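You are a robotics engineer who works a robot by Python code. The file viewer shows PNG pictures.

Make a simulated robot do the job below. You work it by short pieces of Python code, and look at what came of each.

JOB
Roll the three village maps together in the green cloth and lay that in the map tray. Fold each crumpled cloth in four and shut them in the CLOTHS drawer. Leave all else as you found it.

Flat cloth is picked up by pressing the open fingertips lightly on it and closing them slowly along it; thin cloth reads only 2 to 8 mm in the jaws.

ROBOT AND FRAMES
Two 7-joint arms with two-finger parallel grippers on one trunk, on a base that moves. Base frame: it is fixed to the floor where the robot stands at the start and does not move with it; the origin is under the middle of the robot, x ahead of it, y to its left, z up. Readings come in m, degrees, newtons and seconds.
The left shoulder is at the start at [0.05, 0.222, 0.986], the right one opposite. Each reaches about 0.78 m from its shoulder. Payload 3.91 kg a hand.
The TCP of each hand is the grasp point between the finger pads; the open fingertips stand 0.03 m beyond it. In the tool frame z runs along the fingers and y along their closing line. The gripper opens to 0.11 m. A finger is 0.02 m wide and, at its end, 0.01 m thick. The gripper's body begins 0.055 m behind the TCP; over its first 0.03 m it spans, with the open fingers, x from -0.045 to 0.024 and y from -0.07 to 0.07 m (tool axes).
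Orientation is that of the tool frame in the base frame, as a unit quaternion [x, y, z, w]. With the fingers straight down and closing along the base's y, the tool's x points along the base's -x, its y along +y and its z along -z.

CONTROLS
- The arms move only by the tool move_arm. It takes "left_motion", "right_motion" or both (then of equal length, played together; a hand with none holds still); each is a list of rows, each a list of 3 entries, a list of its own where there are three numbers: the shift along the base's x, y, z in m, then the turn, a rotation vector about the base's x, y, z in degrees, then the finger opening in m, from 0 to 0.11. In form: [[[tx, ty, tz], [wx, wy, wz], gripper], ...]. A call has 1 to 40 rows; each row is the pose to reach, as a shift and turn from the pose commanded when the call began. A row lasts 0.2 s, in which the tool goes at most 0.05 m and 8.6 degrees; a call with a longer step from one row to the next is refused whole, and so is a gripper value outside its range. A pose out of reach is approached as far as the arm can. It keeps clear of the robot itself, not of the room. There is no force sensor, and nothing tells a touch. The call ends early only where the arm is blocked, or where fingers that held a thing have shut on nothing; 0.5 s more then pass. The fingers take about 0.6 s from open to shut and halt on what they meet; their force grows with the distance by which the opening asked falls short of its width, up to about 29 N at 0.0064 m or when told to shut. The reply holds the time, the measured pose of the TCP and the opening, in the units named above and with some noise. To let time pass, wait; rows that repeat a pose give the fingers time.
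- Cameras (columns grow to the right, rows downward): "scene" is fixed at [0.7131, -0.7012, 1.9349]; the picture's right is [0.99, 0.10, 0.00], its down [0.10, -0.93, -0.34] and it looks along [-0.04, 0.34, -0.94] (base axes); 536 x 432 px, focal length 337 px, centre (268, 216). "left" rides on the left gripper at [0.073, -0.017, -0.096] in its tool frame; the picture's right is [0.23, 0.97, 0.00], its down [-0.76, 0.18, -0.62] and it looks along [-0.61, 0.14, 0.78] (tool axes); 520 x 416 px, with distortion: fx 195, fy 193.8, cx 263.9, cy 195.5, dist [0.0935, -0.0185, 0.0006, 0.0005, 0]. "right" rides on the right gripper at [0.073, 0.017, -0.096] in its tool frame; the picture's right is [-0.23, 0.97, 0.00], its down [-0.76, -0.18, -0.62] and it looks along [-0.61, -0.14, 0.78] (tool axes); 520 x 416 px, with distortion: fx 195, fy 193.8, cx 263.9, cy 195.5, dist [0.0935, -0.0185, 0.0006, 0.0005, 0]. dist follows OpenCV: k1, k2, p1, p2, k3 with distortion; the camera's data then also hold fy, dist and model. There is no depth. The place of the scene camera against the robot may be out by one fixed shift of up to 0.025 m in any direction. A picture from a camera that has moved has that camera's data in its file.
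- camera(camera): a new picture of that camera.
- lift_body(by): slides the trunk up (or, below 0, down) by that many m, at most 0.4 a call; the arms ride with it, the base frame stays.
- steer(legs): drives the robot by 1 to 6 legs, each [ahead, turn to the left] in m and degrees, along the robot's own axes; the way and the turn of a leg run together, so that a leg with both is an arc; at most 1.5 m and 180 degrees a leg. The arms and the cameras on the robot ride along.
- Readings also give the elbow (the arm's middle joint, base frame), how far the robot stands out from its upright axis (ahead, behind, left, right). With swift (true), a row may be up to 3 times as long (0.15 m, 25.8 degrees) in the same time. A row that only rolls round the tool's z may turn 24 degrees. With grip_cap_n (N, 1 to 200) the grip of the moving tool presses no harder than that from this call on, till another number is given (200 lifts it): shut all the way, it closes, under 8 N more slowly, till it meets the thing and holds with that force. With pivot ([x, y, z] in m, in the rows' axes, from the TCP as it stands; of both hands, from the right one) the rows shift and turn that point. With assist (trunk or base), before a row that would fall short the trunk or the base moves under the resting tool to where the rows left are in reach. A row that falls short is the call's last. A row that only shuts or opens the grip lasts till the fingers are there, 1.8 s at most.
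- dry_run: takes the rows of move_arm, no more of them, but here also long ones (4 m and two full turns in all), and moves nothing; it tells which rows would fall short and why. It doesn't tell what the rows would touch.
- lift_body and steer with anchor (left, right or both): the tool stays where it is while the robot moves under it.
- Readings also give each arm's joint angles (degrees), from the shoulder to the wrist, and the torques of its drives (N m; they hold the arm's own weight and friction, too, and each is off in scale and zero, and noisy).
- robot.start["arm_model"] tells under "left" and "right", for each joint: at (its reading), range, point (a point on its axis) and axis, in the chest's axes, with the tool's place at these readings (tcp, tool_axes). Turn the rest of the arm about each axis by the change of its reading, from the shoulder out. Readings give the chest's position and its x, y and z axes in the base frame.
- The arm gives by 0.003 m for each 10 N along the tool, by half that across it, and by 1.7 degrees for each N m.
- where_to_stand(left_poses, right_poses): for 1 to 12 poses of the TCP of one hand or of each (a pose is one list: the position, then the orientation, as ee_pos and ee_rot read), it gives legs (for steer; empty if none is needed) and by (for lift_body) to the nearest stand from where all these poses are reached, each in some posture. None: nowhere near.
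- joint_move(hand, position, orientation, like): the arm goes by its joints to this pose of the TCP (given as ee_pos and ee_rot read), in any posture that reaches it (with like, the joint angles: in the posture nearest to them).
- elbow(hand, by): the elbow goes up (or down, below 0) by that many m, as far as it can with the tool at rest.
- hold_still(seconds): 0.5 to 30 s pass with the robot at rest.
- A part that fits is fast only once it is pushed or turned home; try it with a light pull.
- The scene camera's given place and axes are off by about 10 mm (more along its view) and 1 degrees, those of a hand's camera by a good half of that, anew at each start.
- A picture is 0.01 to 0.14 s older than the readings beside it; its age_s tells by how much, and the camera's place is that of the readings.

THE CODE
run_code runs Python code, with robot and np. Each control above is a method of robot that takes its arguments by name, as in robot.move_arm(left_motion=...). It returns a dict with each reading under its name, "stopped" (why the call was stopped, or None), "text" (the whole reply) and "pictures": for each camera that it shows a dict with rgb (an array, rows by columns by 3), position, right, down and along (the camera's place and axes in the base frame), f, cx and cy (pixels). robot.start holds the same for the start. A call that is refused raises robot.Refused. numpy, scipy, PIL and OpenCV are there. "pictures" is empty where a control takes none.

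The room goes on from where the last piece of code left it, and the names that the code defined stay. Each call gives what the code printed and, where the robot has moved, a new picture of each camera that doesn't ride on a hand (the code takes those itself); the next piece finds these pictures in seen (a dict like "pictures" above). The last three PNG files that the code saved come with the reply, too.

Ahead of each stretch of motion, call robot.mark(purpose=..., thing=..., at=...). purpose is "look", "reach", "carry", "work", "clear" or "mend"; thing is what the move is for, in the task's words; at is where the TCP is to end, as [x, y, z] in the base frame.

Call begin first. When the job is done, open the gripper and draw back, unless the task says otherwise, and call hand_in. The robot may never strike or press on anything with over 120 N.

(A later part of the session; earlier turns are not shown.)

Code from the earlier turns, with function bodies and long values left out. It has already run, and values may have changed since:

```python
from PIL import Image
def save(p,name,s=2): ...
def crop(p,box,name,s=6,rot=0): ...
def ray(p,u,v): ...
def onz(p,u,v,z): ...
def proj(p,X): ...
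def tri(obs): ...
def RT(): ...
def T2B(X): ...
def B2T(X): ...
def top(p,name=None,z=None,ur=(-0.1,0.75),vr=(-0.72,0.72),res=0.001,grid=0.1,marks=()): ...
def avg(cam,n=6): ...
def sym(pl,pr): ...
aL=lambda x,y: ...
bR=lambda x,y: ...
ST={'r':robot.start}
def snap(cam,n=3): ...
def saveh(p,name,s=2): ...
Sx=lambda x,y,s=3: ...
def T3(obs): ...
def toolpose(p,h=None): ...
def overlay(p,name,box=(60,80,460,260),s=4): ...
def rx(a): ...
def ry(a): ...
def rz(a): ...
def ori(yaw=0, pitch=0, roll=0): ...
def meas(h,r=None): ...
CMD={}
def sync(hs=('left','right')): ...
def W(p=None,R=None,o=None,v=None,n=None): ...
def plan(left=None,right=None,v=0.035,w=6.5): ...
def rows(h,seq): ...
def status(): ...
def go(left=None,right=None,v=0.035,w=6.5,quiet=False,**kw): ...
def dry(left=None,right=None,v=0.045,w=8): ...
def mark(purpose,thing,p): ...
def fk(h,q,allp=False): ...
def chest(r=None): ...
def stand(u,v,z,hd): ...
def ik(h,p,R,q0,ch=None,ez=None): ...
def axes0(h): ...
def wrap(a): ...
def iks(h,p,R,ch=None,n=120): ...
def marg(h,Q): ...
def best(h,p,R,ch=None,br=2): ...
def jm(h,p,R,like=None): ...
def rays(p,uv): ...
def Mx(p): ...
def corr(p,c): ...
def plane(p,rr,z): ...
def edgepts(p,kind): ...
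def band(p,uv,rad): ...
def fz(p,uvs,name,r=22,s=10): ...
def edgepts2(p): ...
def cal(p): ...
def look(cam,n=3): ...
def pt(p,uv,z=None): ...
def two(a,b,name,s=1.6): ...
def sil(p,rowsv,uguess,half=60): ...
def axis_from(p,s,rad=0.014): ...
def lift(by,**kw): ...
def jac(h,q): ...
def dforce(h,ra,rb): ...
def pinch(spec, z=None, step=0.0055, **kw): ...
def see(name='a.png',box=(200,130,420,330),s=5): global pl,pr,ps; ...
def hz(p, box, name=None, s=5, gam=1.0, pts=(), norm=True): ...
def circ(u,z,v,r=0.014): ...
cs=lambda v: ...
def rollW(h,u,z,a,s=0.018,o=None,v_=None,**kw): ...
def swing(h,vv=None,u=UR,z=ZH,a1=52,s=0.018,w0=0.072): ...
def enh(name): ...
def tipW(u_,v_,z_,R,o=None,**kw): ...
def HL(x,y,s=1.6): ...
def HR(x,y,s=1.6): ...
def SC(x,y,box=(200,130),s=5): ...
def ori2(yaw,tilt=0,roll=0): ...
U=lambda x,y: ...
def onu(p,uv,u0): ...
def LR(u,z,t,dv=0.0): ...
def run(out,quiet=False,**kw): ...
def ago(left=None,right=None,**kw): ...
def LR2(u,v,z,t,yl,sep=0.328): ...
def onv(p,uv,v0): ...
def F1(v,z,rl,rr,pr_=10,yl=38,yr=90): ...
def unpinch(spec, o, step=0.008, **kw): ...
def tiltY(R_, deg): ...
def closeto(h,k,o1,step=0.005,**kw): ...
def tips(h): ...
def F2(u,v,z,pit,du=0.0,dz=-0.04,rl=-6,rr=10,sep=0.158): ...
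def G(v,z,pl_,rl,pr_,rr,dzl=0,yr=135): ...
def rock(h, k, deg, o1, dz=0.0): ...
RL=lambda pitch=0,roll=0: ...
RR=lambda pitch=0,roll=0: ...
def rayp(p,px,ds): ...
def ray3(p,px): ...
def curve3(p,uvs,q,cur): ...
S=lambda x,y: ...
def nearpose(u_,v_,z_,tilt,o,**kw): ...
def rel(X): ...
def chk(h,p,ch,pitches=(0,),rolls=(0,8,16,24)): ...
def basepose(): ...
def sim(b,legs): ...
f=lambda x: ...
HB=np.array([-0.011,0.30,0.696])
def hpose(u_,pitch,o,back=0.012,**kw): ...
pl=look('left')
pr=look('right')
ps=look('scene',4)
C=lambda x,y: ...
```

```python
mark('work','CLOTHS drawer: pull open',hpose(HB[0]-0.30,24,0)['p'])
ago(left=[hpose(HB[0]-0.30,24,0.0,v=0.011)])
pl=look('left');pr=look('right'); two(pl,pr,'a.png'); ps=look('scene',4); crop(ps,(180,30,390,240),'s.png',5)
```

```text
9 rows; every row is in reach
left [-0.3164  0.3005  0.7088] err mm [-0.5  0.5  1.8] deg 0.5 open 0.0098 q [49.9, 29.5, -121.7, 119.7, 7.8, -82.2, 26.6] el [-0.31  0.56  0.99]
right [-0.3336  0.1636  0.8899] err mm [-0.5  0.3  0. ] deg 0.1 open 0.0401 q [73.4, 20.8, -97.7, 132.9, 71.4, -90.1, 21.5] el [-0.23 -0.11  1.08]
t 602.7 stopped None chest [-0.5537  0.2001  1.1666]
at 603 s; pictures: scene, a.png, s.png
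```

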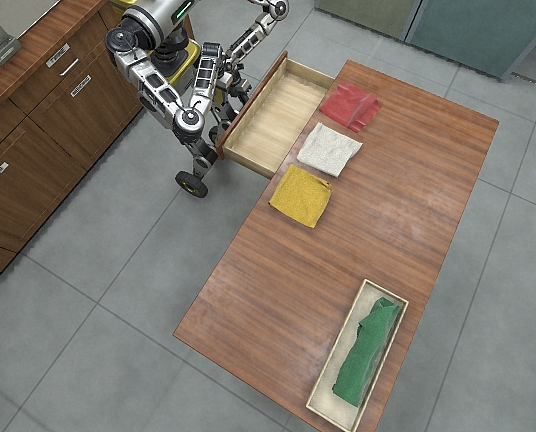

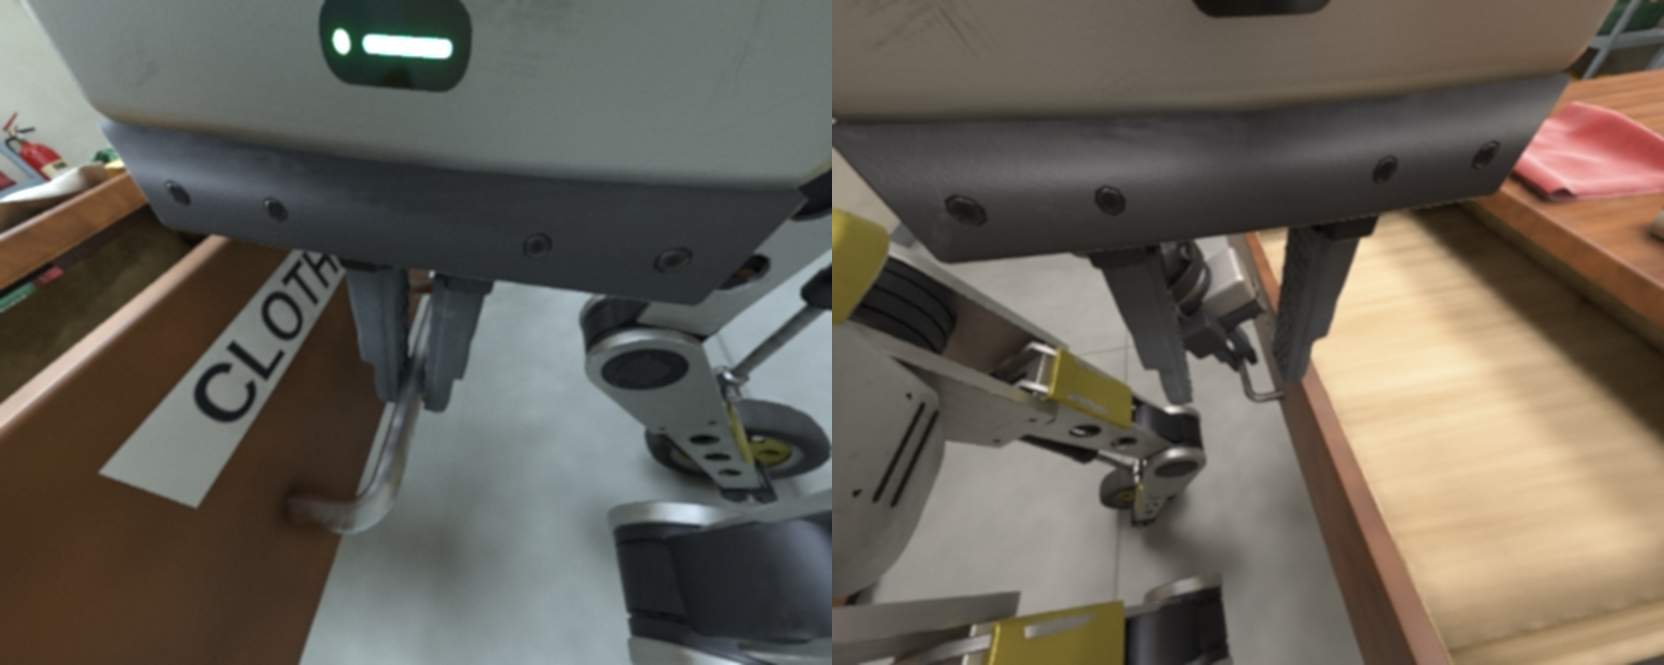

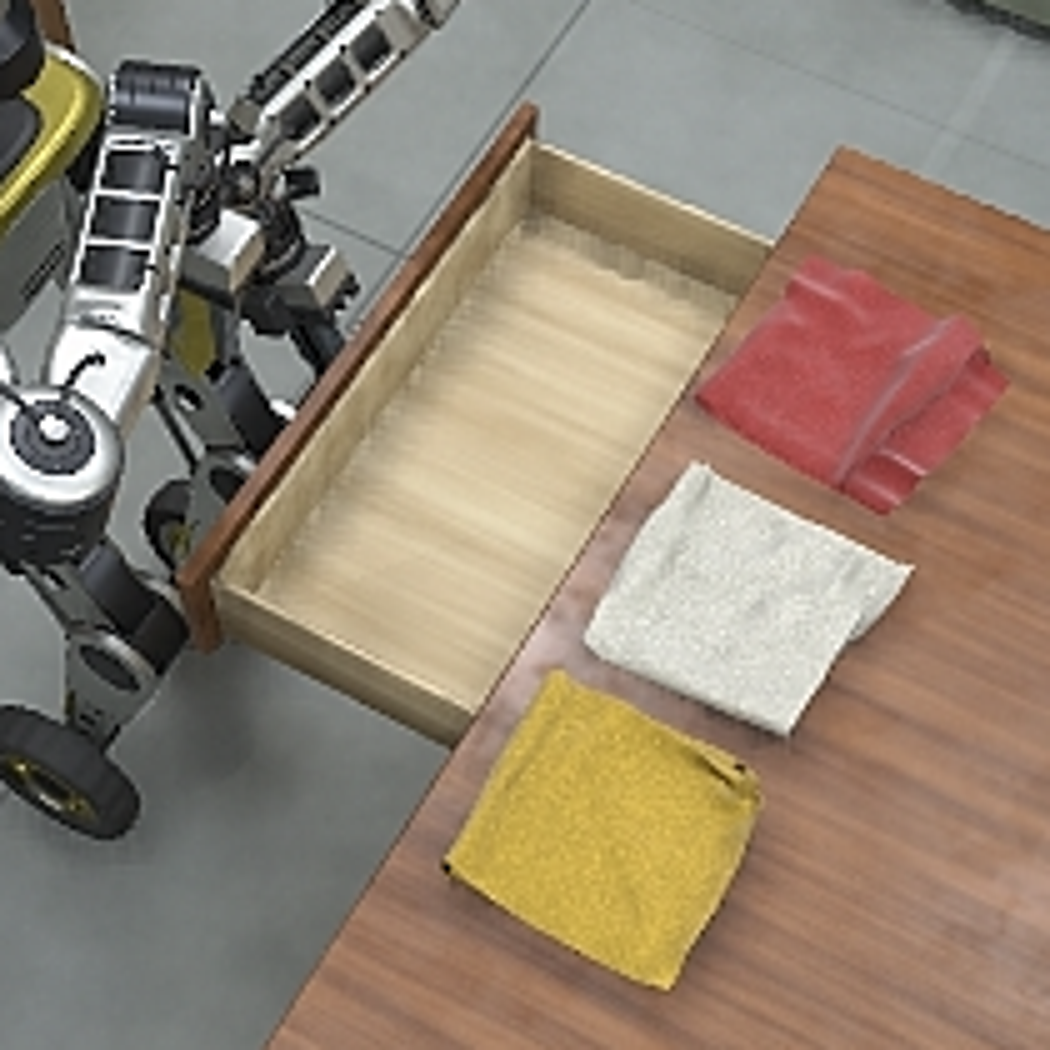

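```python
def chk(h,p,ch,rolls=(0,8,16),pitch=0):
    out=[]
    for ro in rolls:
        sg=1 if h=='right' else -1
        R_=(RL if h=='left' else RR)(pitch,sg*ro); b=best(h,np.array(p),R_,ch)
        out.append(None if b is None else b[0])
    return out
for hd in (-10,-5,0,6,12):
  for zc in (1.166,1.11):
    ch=stand(-0.41,0.20,zc,hd)
    print(hd,zc,'yellow L',chk('left',(0.05,0.062,0.83),ch),'red R',chk('right',(0.028,0.362,0.83),ch),'red L',chk('left',(0.045,0.52,0.83),ch),'slotL R',chk('right',(-0.21,0.378,0.725),ch),'hang',chk('right',(-0.03,0.378,0.88),ch))
```

```text
-10 1.166 yellow L [20, 26, 31] red R [None, None, None] red L [46, 51, 55] slotL R [None, 4, 9] hang [None, None, 1]
-10 1.11 yellow L [22, 28, 33] red R [None, None, None] red L [40, 44, 48] slotL R [None, 3, 8] hang [None, None, 2]
-5 1.166 yellow L [12, 18, 23] red R [None, None, 5] red L [46, 50, 52] slotL R [1, 7, 12] hang [None, 2, 8]
-5 1.11 yellow L [14, 20, 25] red R [None, 1, 7] red L [40, 44, 46] slotL R [1, 6, 11] hang [None, 3, 8]
0 1.166 yellow L [3, 10, 16] red R [None, 7, 13] red L [46, 49, 51] slotL R [5, 10, 15] hang [3, 9, 14]
0 1.11 yellow L [5, 12, 17] red R [2, 9, 14] red L [40, 44, 46] slotL R [5, 10, 15] hang [4, 9, 15]
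6 1.166 yellow L [None, None, 6] red R [10, 16, 22] red L [45, 48, 50] slotL R [9, 15, 20] hang [11, 17, 22]
6 1.11 yellow L [None, 2, 8] red R [12, 18, 23] red L [40, 43, 45] slotL R [9, 14, 19] hang [12, 17, 22]
12 1.166 yellow L [None, None, None] red R [20, 25, 30] red L [44, 47, 48] slotL R [14, 19, 24] hang [19, 25, 30]
12 1.11 yellow L [None, None, None] red R [21, 27, 32] red L [41, 44, 45] slotL R [14, 19, 24] hang [20, 25, 30]
at 603 s; pictures: none, as the robot has not moved
```

```python
p,R_,o=CMD['left']
mark('clear','CLOTHS drawer handle',[-0.32,0.30,0.80])
run({'left':[(p,R_,0.028)]},quiet=True)
L=[W(np.array([-0.324,0.30,0.75]),RL(18,0),0.03,v=0.025),W(np.array([-0.305,0.32,0.84]),RL(8,0),0.04),W(np.array([-0.105,0.512,0.895]),RL(0,0),0.046)]
R=[W(np.array([-0.325,0.155,0.893]),RR(-2,1),0.04),W(np.array([-0.295,0.16,0.90]),RR(-1,3),0.042),W(np.array([-0.122,0.36,0.895]),RR(0,10),0.046)]
mark('reach','red cloth',[0.035,0.512,0.895])
ago(left=L,right=R,v=0.04,quiet=True)
r=robot.steer(legs=[[0.138,0.0]]); ST['r']=r; sync(); print(r['stopped'],basepose()); status()
see(box=(180,10,400,230),s=5)
```

```text
13 rows; every row is in reach
None (np.float64(-0.4174872954304772), np.float64(0.19957183211689997), np.float64(0.3911148635459192))
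left [0.0337 0.512  0.8949] err mm [0. 0. 0.] deg 0.0 open 0.0449 q [83.3, 59.7, -96.4, 97.2, 85.0, -78.2, -52.0] el [-0.2   0.67  1.14]
right [0.0157 0.36   0.8948] err mm [0. 0. 0.] deg 0.0 open 0.0461 q [76.2, -11.3, -88.0, 61.9, 78.8, -78.0, -17.0] el [-0.09  0.06  1.1 ]
t 614.3 stopped None chest [-0.4154  0.2002  1.1664]
at 614 s; pictures: scene, a.png, s.png
```

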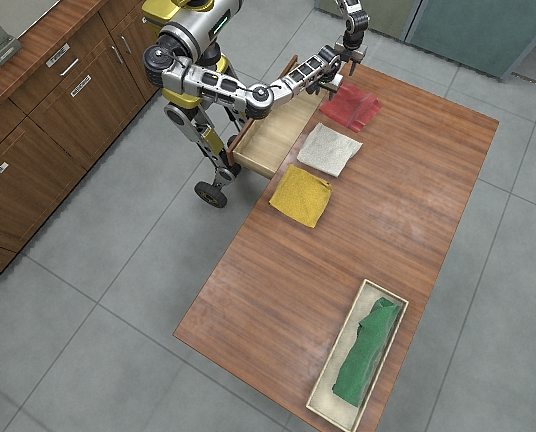

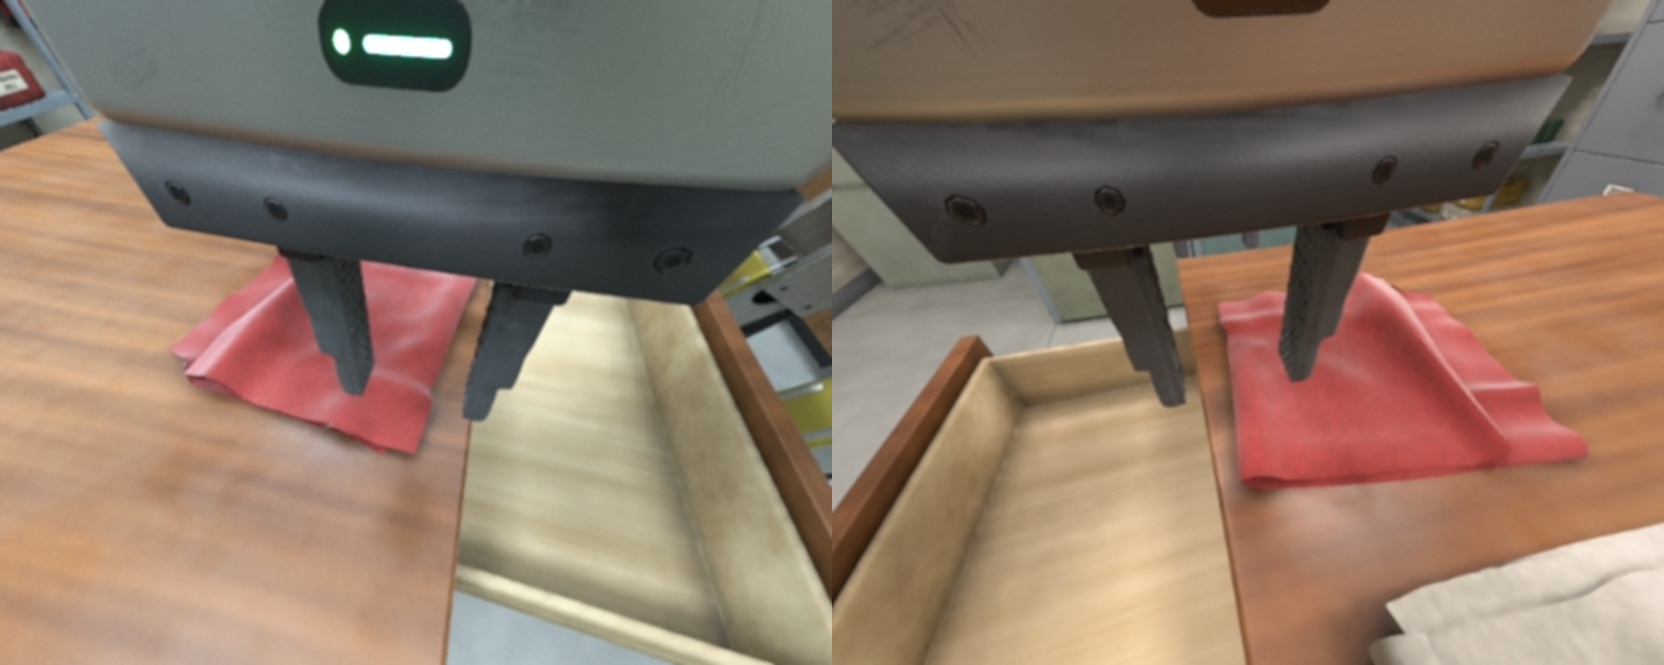

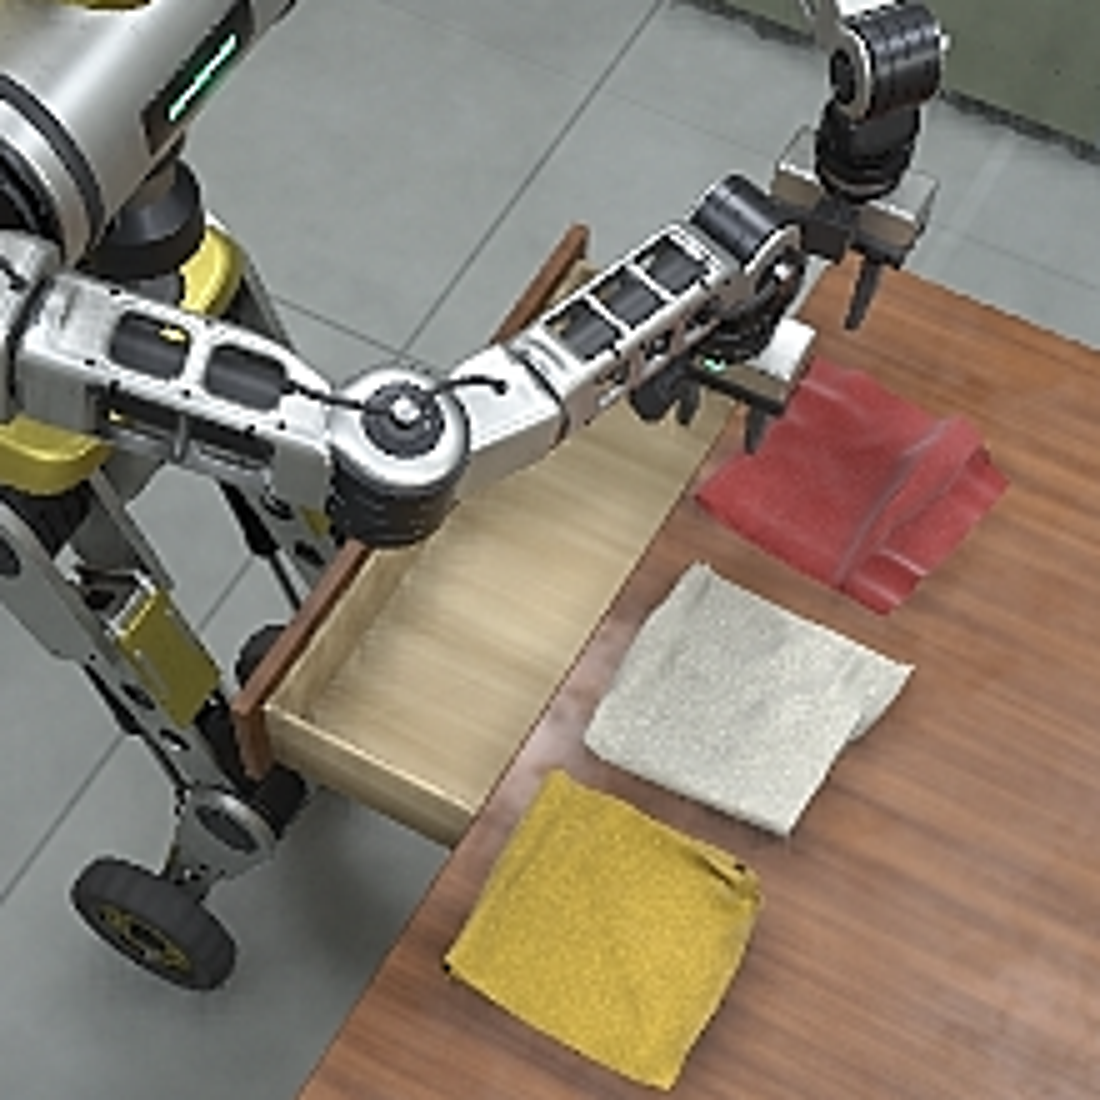

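```python
top(pl,'a.png',z=0.802,ur=(-0.02,0.25),vr=(0.30,0.58),res=0.0003,grid=0.02)
top(pr,'b.png',z=0.802,ur=(-0.02,0.25),vr=(0.28,0.56),res=0.0003,grid=0.02)
Image.fromarray(np.hstack([np.array(Image.open('a.png')),np.array(Image.open('b.png'))])).save('t.png')
hz(pl,(100,160,310,300),'a.png',s=7); hz(pr,(220,160,490,320),'b.png',s=6)
# drawer floor from the two hand pictures
for z in (0.665,0.675,0.685):
    print(z,'L corner',pt(pl,U(722/1.6,645/1.6),z),'R view',pt(pr,U((1025-832)/1.6,405/1.6),z))
```

```text
0.665 L corner [-0.2025  0.5468  0.665 ] R view [-0.2106  0.58    0.665 ]
0.675 L corner [-0.1957  0.5481  0.675 ] R view [-0.2037  0.5697  0.675 ]
0.685 L corner [-0.1888  0.5494  0.685 ] R view [-0.1969  0.5594  0.685 ]
at 614 s; pictures: t.png, a.png, b.png
```

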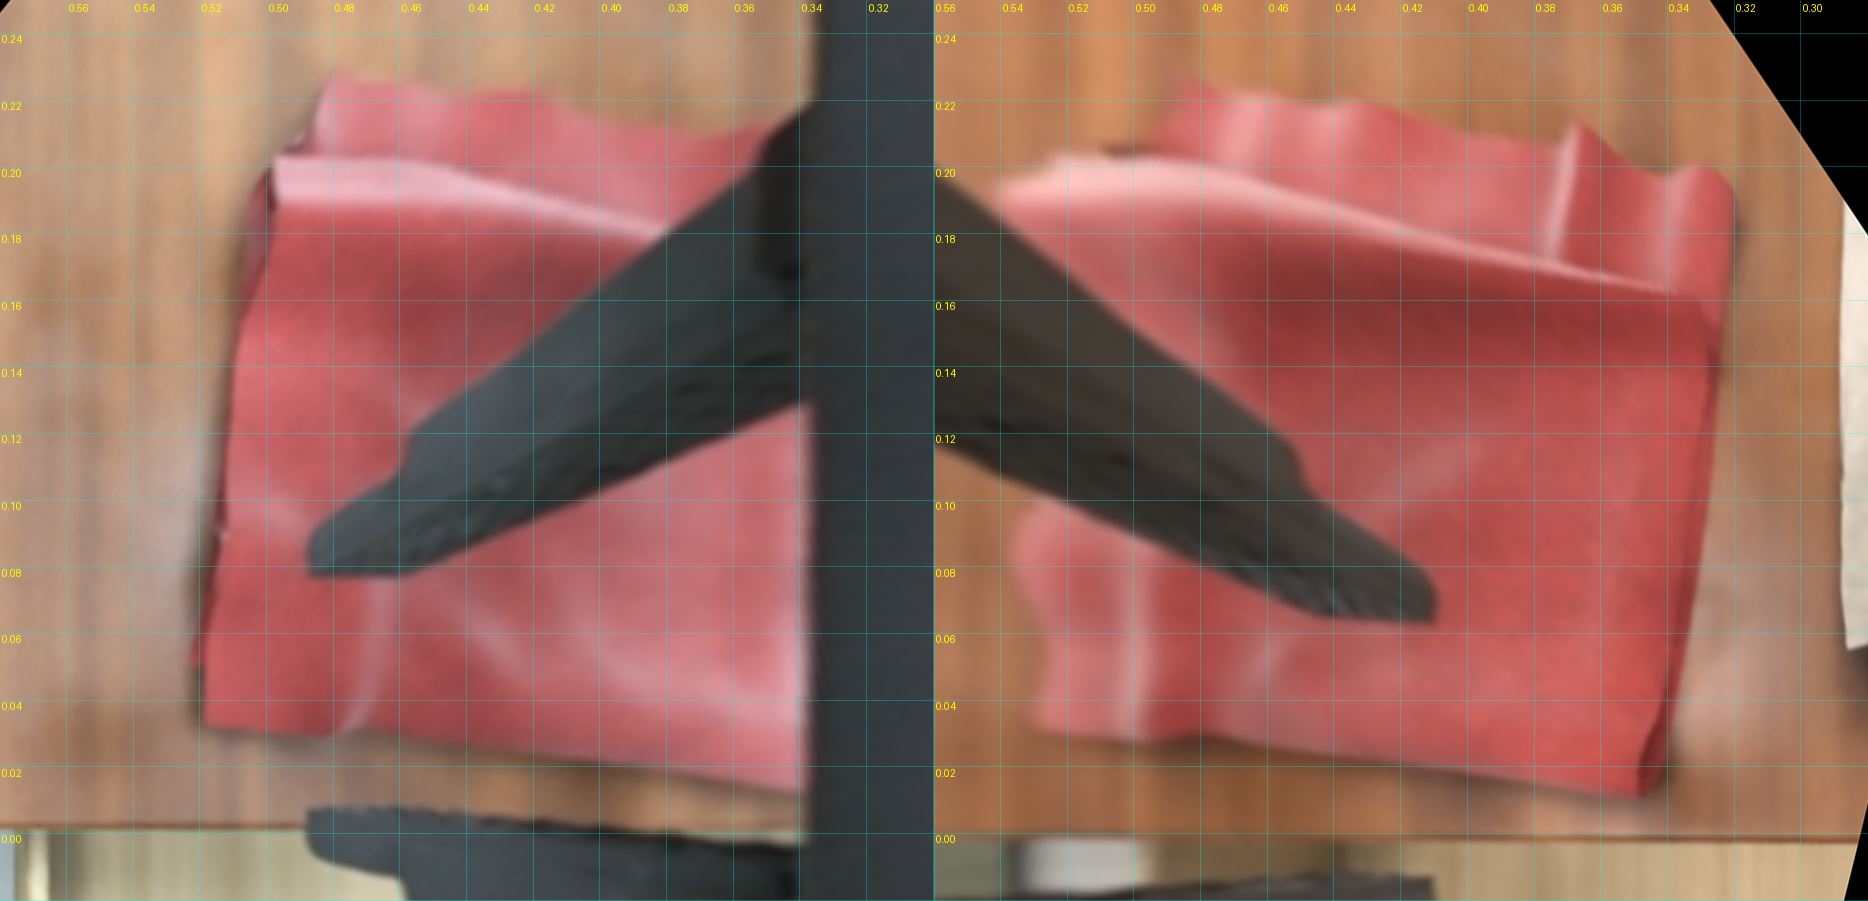

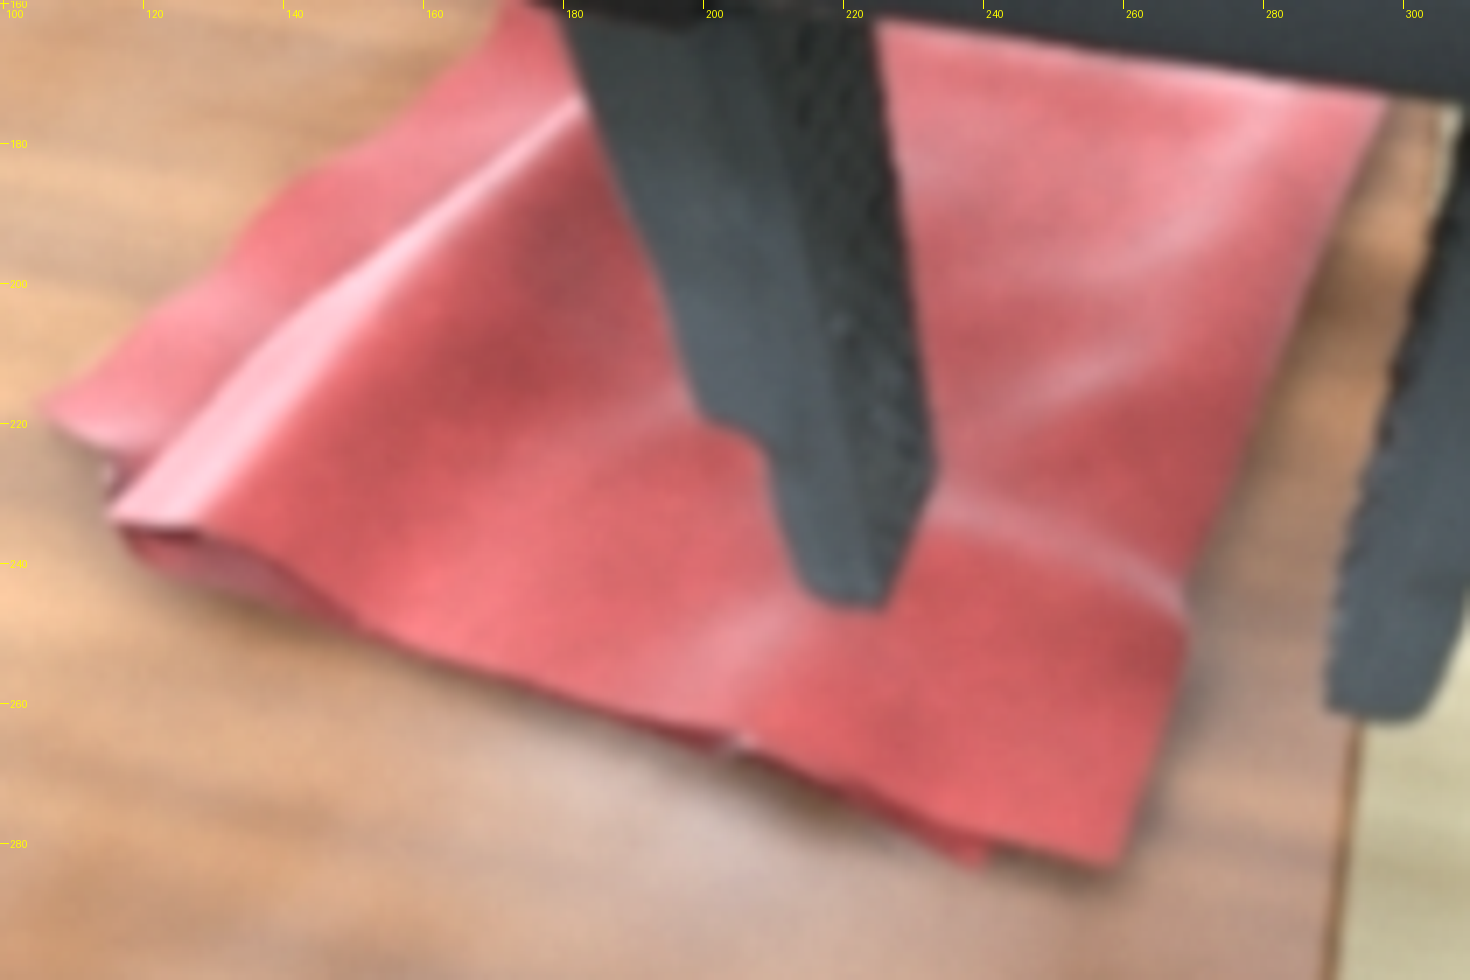

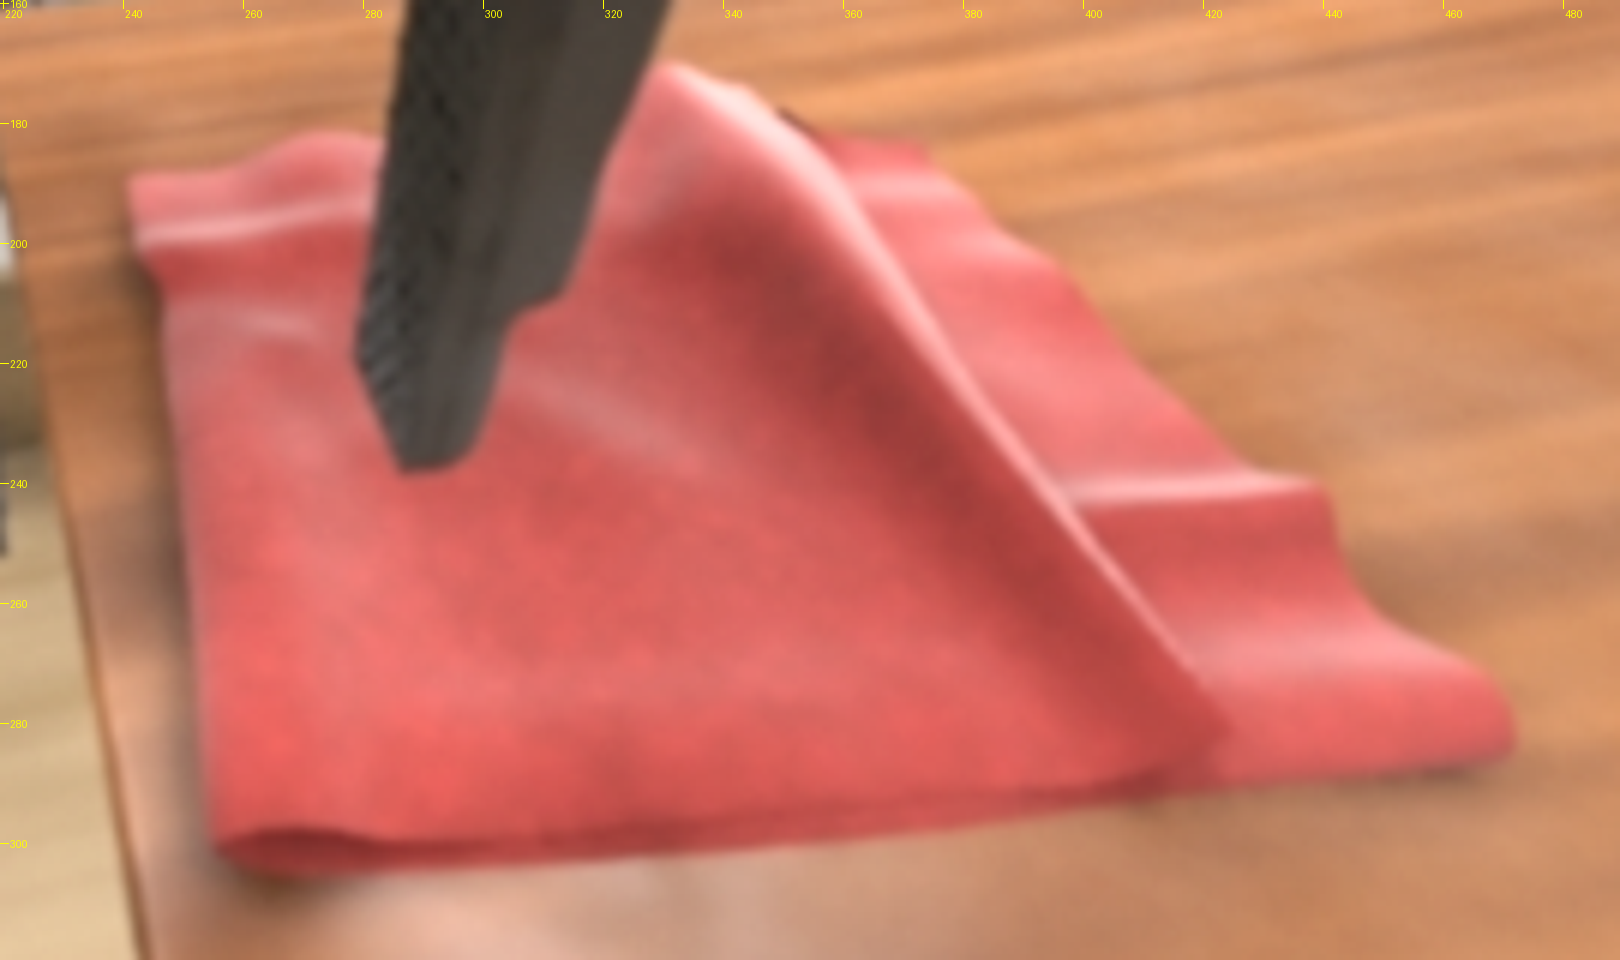

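```python
Rl=rz(-6)@RL(1.0,0); Rr=rz(-6)@RR(1.0,10)
wl=tipW(0.051,0.506,0.8016,Rl,0.054,v=0.014); wr=tipW(0.029,0.357,0.8032,Rr,0.046,v=0.014)
mark('reach','red cloth: crease',wl['p'])
ago(left=[tipW(0.049,0.506,0.826,Rl,0.054),wl],right=[tipW(0.027,0.357,0.827,Rr,0.046),wr])
tips('left');tips('right')
pl=look('left');pr=look('right'); two(pl,pr,'a.png')
```

```text
3 rows; every row is in reach
left [0.0502 0.5064 0.8325] err mm [-0.2  0.3  0.9] deg 0.3 open 0.0538 q [76.1, 54.3, -97.7, 89.1, 81.2, -70.0, -58.9] el [-0.18  0.65  1.12]
right [0.0275 0.3525 0.8327] err mm [-0.4  0.6 -0. ] deg 0.2 open 0.0461 q [69.9, -11.9, -91.2, 56.0, 73.5, -71.5, -15.0] el [-0.1   0.06  1.07]
t 615.3 stopped None chest [-0.416   0.2002  1.1665]
left tilt deg (+y finger lower) -1.18 tilt x 0.04 +y tip [0.0816 0.5032 0.8031] -y tip [0.0201 0.5094 0.8019]
right tilt deg (+y finger lower) 1.11 tilt x 10.11 +y tip [0.0017 0.3604 0.8027] -y tip [0.0555 0.3549 0.8037]
at 615 s; pictures: scene, a.png
```

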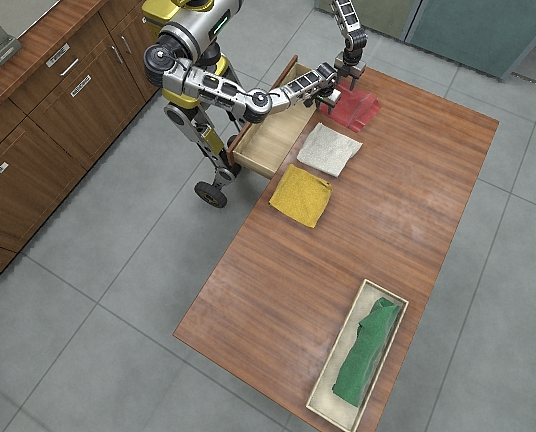

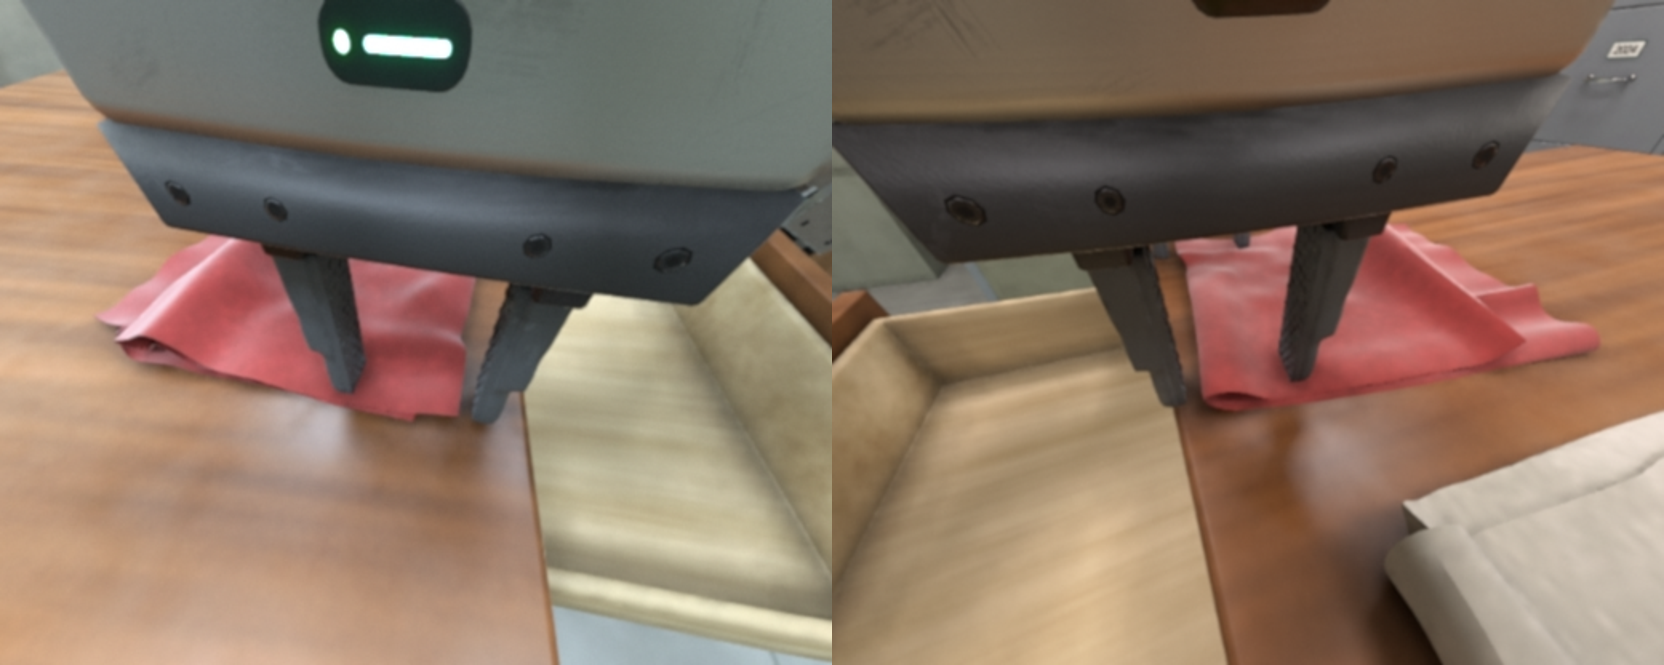

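```python
def seat(dz):
    run({h:[(CMD[h][0]+[0,0,-d],CMD[h][1],CMD[h][2])] for h,d in dz.items()})
    for h in dz: tips(h)
seat({'left':0.0007,'right':0.002})
```

```text
left [0.0501 0.5063 0.8326] err mm [-0.4  0.3  1.7] deg 0.5 open 0.0538 q [76.1, 54.3, -97.7, 89.2, 81.1, -69.9, -58.9] el [-0.18  0.65  1.12]
right [0.0276 0.3525 0.8324] err mm [-0.3  0.6  1.7] deg 0.3 open 0.0461 q [69.9, -11.9, -91.2, 56.0, 73.4, -71.5, -14.9] el [-0.1   0.06  1.07]
t 615.7 stopped None chest [-0.4162  0.2001  1.1665]
left tilt deg (+y finger lower) -1.28 tilt x 0.10 +y tip [0.0815 0.5032 0.8033] -y tip [0.02   0.5092 0.8019]
right tilt deg (+y finger lower) 1.16 tilt x 10.20 +y tip [0.0019 0.3605 0.8023] -y tip [0.0557 0.3549 0.8034]
at 616 s; pictures: scene
```

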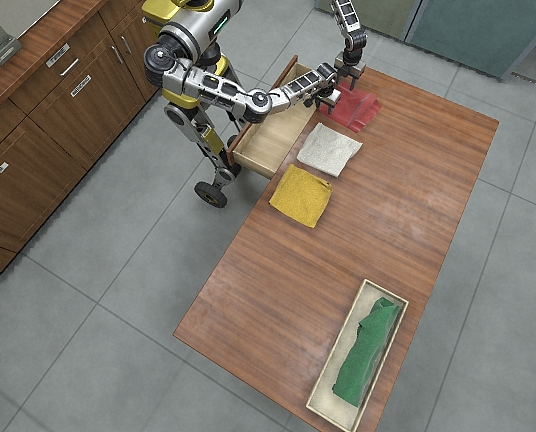

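```python
def pinchA(step=0.005):
    out={}; n=max(int(np.ceil((CMD[h][2]-0.012)/step)) for h in ('left','right'))
    for h,k in (('left',-1),('right',1)):
        p,R_,o=CMD[h]; y=R_[:,1]*[1,1,0]; os_=list(np.linspace(o,0.012,n+1)[1:])+[0.0,0.0]
        out[h]=[(p+k*y*(o-max(a,0.005))/2,R_,float(a)) for a in os_]
    return run(out)
mark('work','red cloth: pinch the crease',CMD['left'][0]-[0.024,0,0])
pinchA()
pl=look('left');pr=look('right'); two(pl,pr,'a.png')
Image.fromarray(np.hstack([hz(pl,(170,170,320,300),s=6),hz(pr,(210,170,360,300),s=6)])).save('b.png')
```

```text
left [0.0266 0.5079 0.8329] err mm [ 0.5 -0.7  2. ] deg 0.2 open 0.0034 q [75.6, 58.1, -97.9, 95.4, 79.4, -69.8, -56.6] el [-0.2   0.67  1.12]
right [0.0075 0.3541 0.8328] err mm [-0.1  0.1  2.1] deg 0.2 open 0.0041 q [69.4, -10.5, -91.9, 62.0, 71.7, -72.2, -9.8] el [-0.1   0.05  1.06]
t 618.2 stopped None chest [-0.4161  0.1999  1.1664]
at 618 s; pictures: scene, a.png, b.png
```

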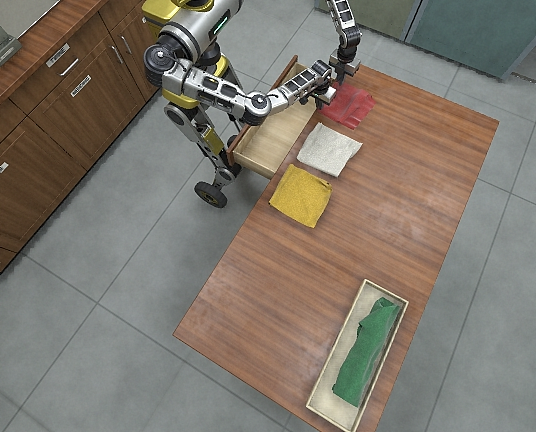

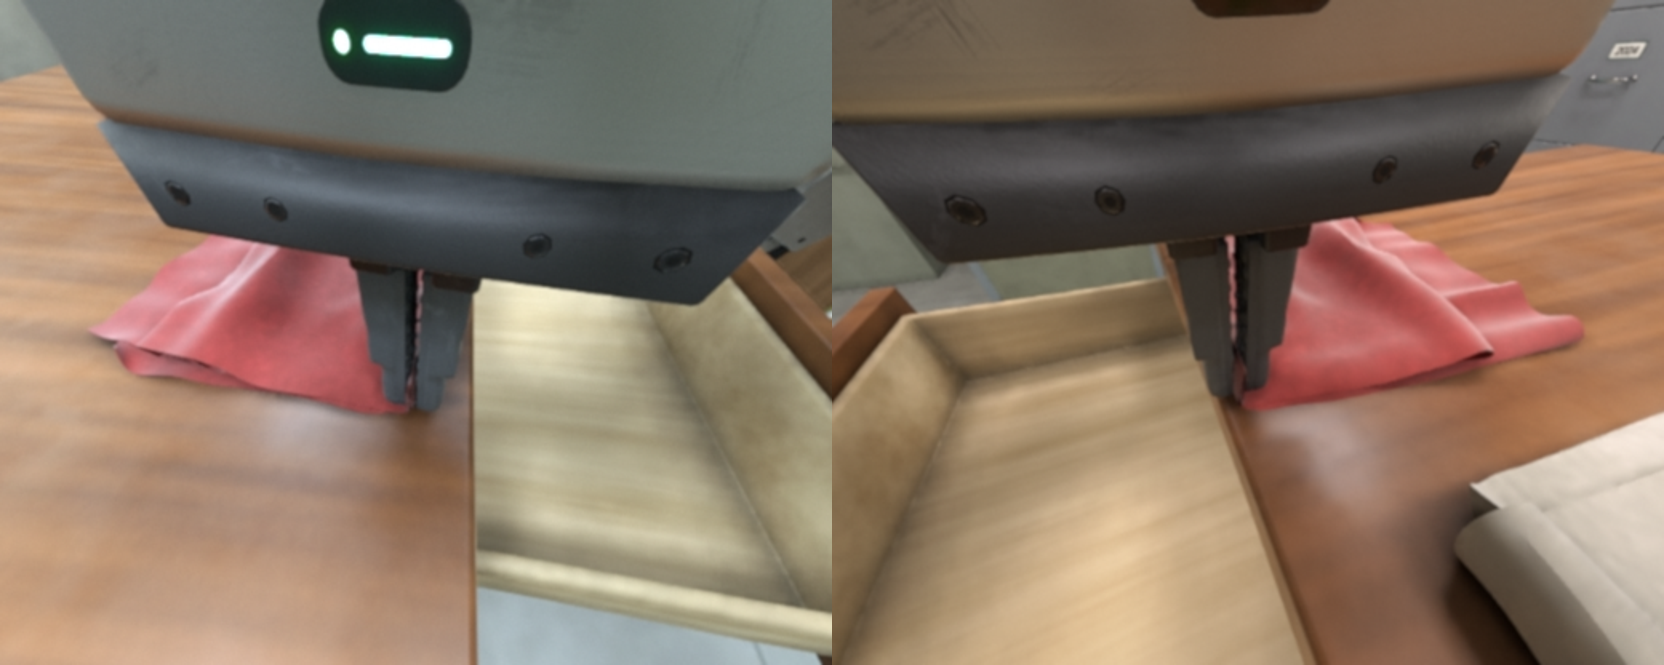

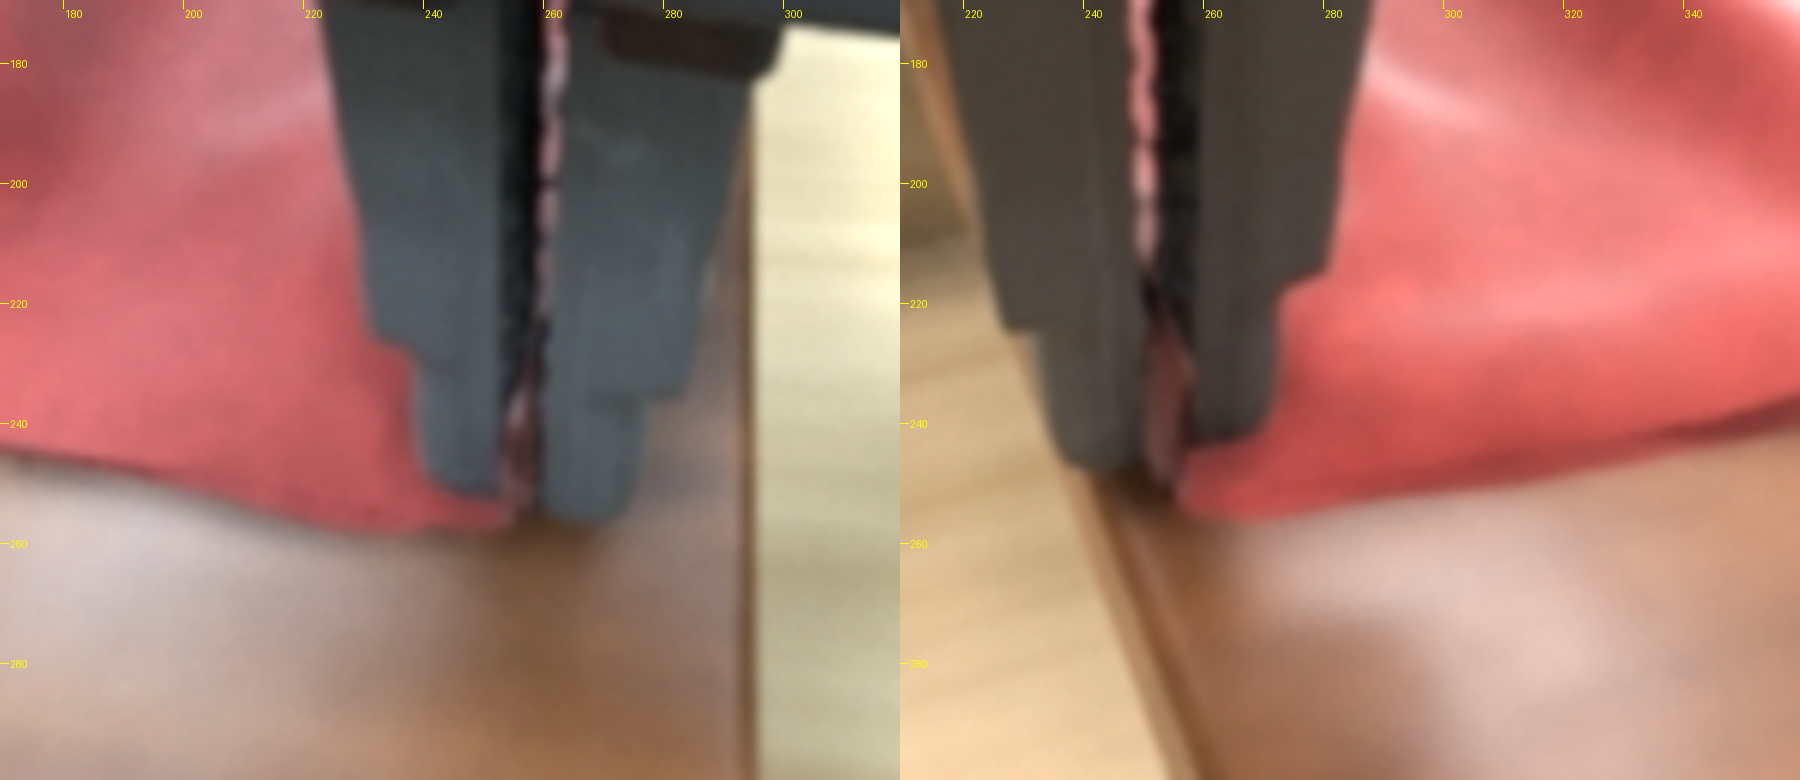

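```python
def tip(h): 
    p,R_,o=CMD[h]; return p+0.03*R_[:,2]
tl,tr=tip('left'),tip('right'); print(tl,tr)
mark('carry','red cloth',[0.03,0.508,0.88])
ago(left=[tipW(tl[0]+0.003,tl[1],0.85,Rl,0.0,v=0.016)],right=[tipW(tr[0]+0.003,tr[1],0.85,Rr,0.0,v=0.016)])
pl=look('left');pr=look('right'); two(pl,pr,'a.png')
Image.fromarray(np.hstack([hz(pl,(90,170,300,320),s=4),hz(pr,(220,170,480,320),s=4)])).save('b.png')
```

```text
[0.0266 0.5086 0.8009] [0.0086 0.3591 0.8012]
4 rows; every row is in reach
left [0.0283 0.5086 0.8806] err mm [-0.8  0.   0.6] deg 0.1 open 0.0031 q [81.3, 60.1, -96.8, 98.5, 82.9, -75.7, -56.6] el [-0.2   0.67  1.14]
right [0.0103 0.3541 0.88  ] err mm [-0.3  0.   0.5] deg 0.2 open 0.0038 q [74.7, -9.5, -89.9, 65.7, 75.5, -76.2, -8.2] el [-0.09  0.05  1.09]
t 619.5 stopped None chest [-0.4158  0.2003  1.1674]
at 619 s; pictures: scene, a.png, b.png
```

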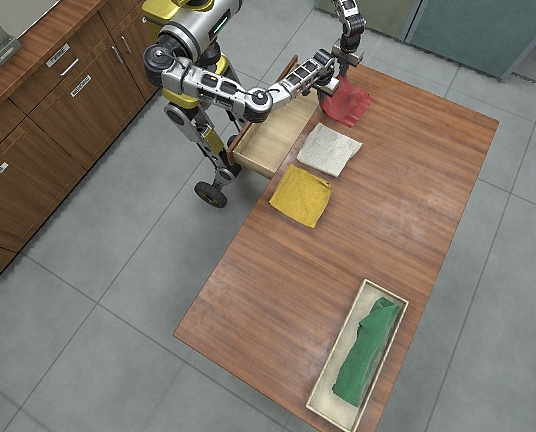

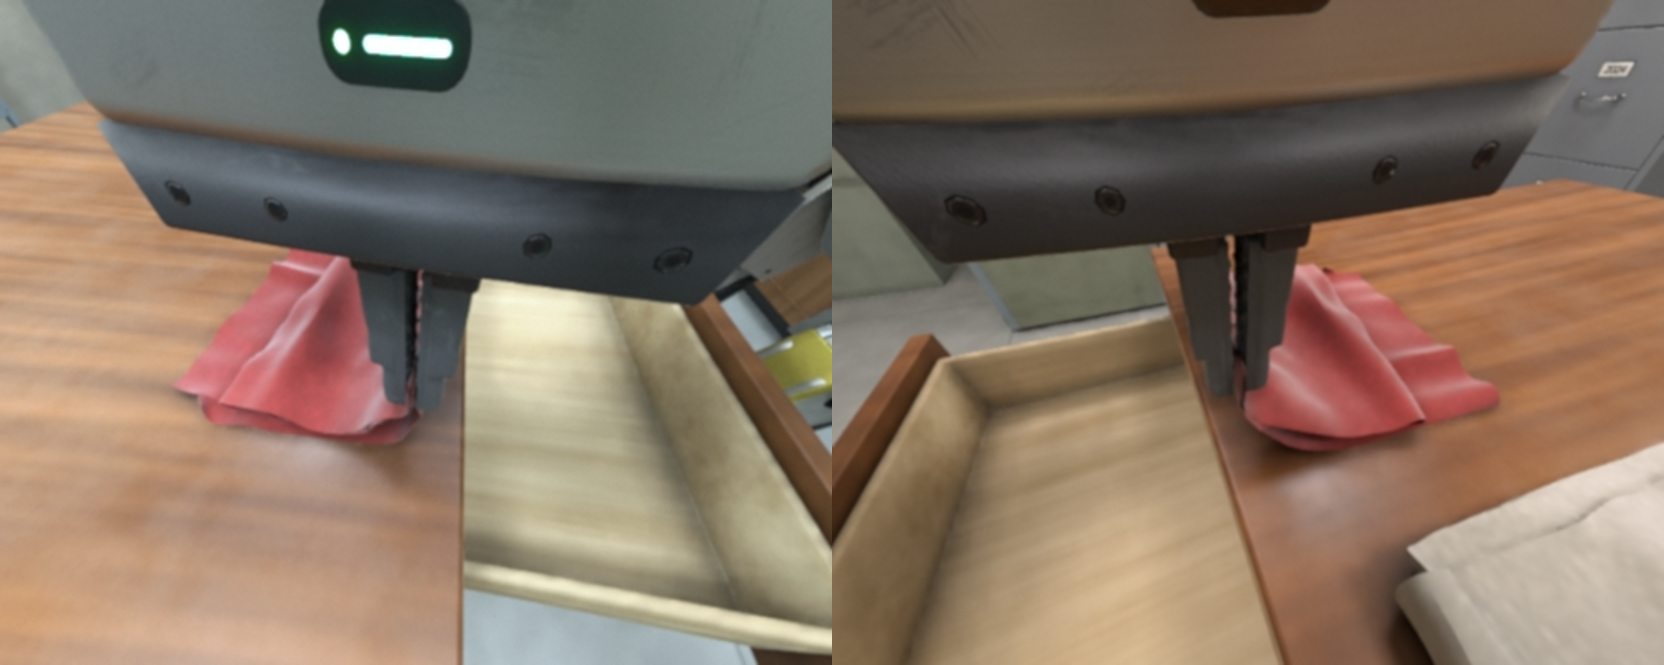

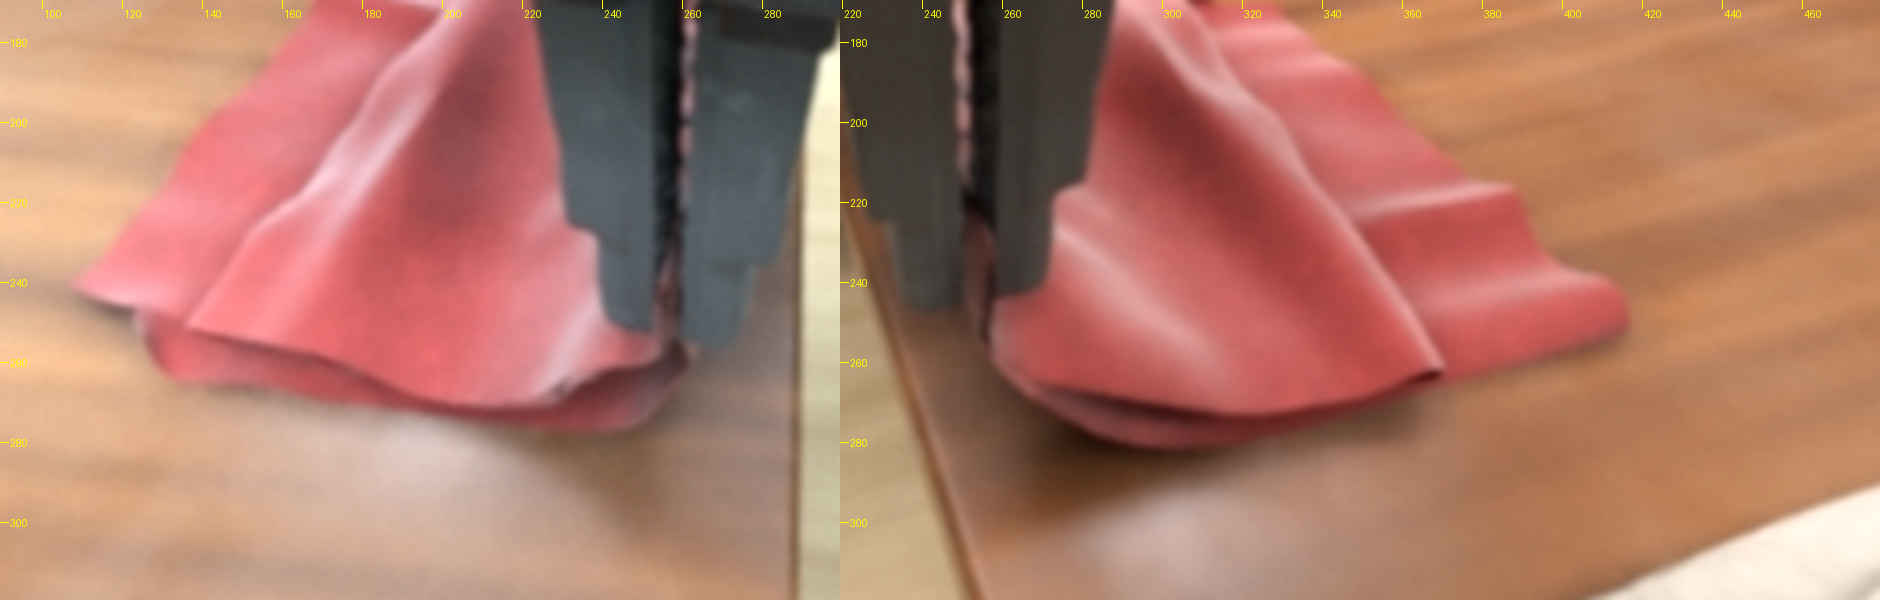

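```python
Rl0=RL(0,0); Rr0=RR(0,12)
mark('carry','red cloth',[0.0,0.528,1.03])
ago(left=[tipW(0.04,0.515,0.93,rz(-3)@Rl0,0.0,v=0.022),tipW(0.02,0.526,1.0,Rl0,0.0,v=0.02)],right=[tipW(0.03,0.365,0.93,rz(-3)@Rr0,0.0),tipW(0.02,0.3755,1.0,Rr0,0.0)])
see(box=(260,50,400,170),s=8)
Image.fromarray(np.hstack([hz(pl,(170,170,350,350),s=5),hz(pr,(180,170,360,350),s=5)])).save('b.png')
```

```text
8 rows; every row is in reach
left [0.0193 0.5258 1.0303] err mm [-0.7 -0.2  0.3] deg 0.3 open 0.0031 q [97.0, 64.3, -88.6, 101.4, 94.3, -96.7, -52.9] el [-0.22  0.68  1.18]
right [0.019  0.3691 1.0294] err mm [-1.  -0.1  0.1] deg 0.2 open 0.0038 q [89.4, -12.5, -78.3, 61.9, 86.9, -88.6, -15.7] el [-0.08  0.06  1.17]
t 621.4 stopped None chest [-0.4158  0.2003  1.1658]
at 622 s; pictures: scene, a.png, s.png, b.png
```

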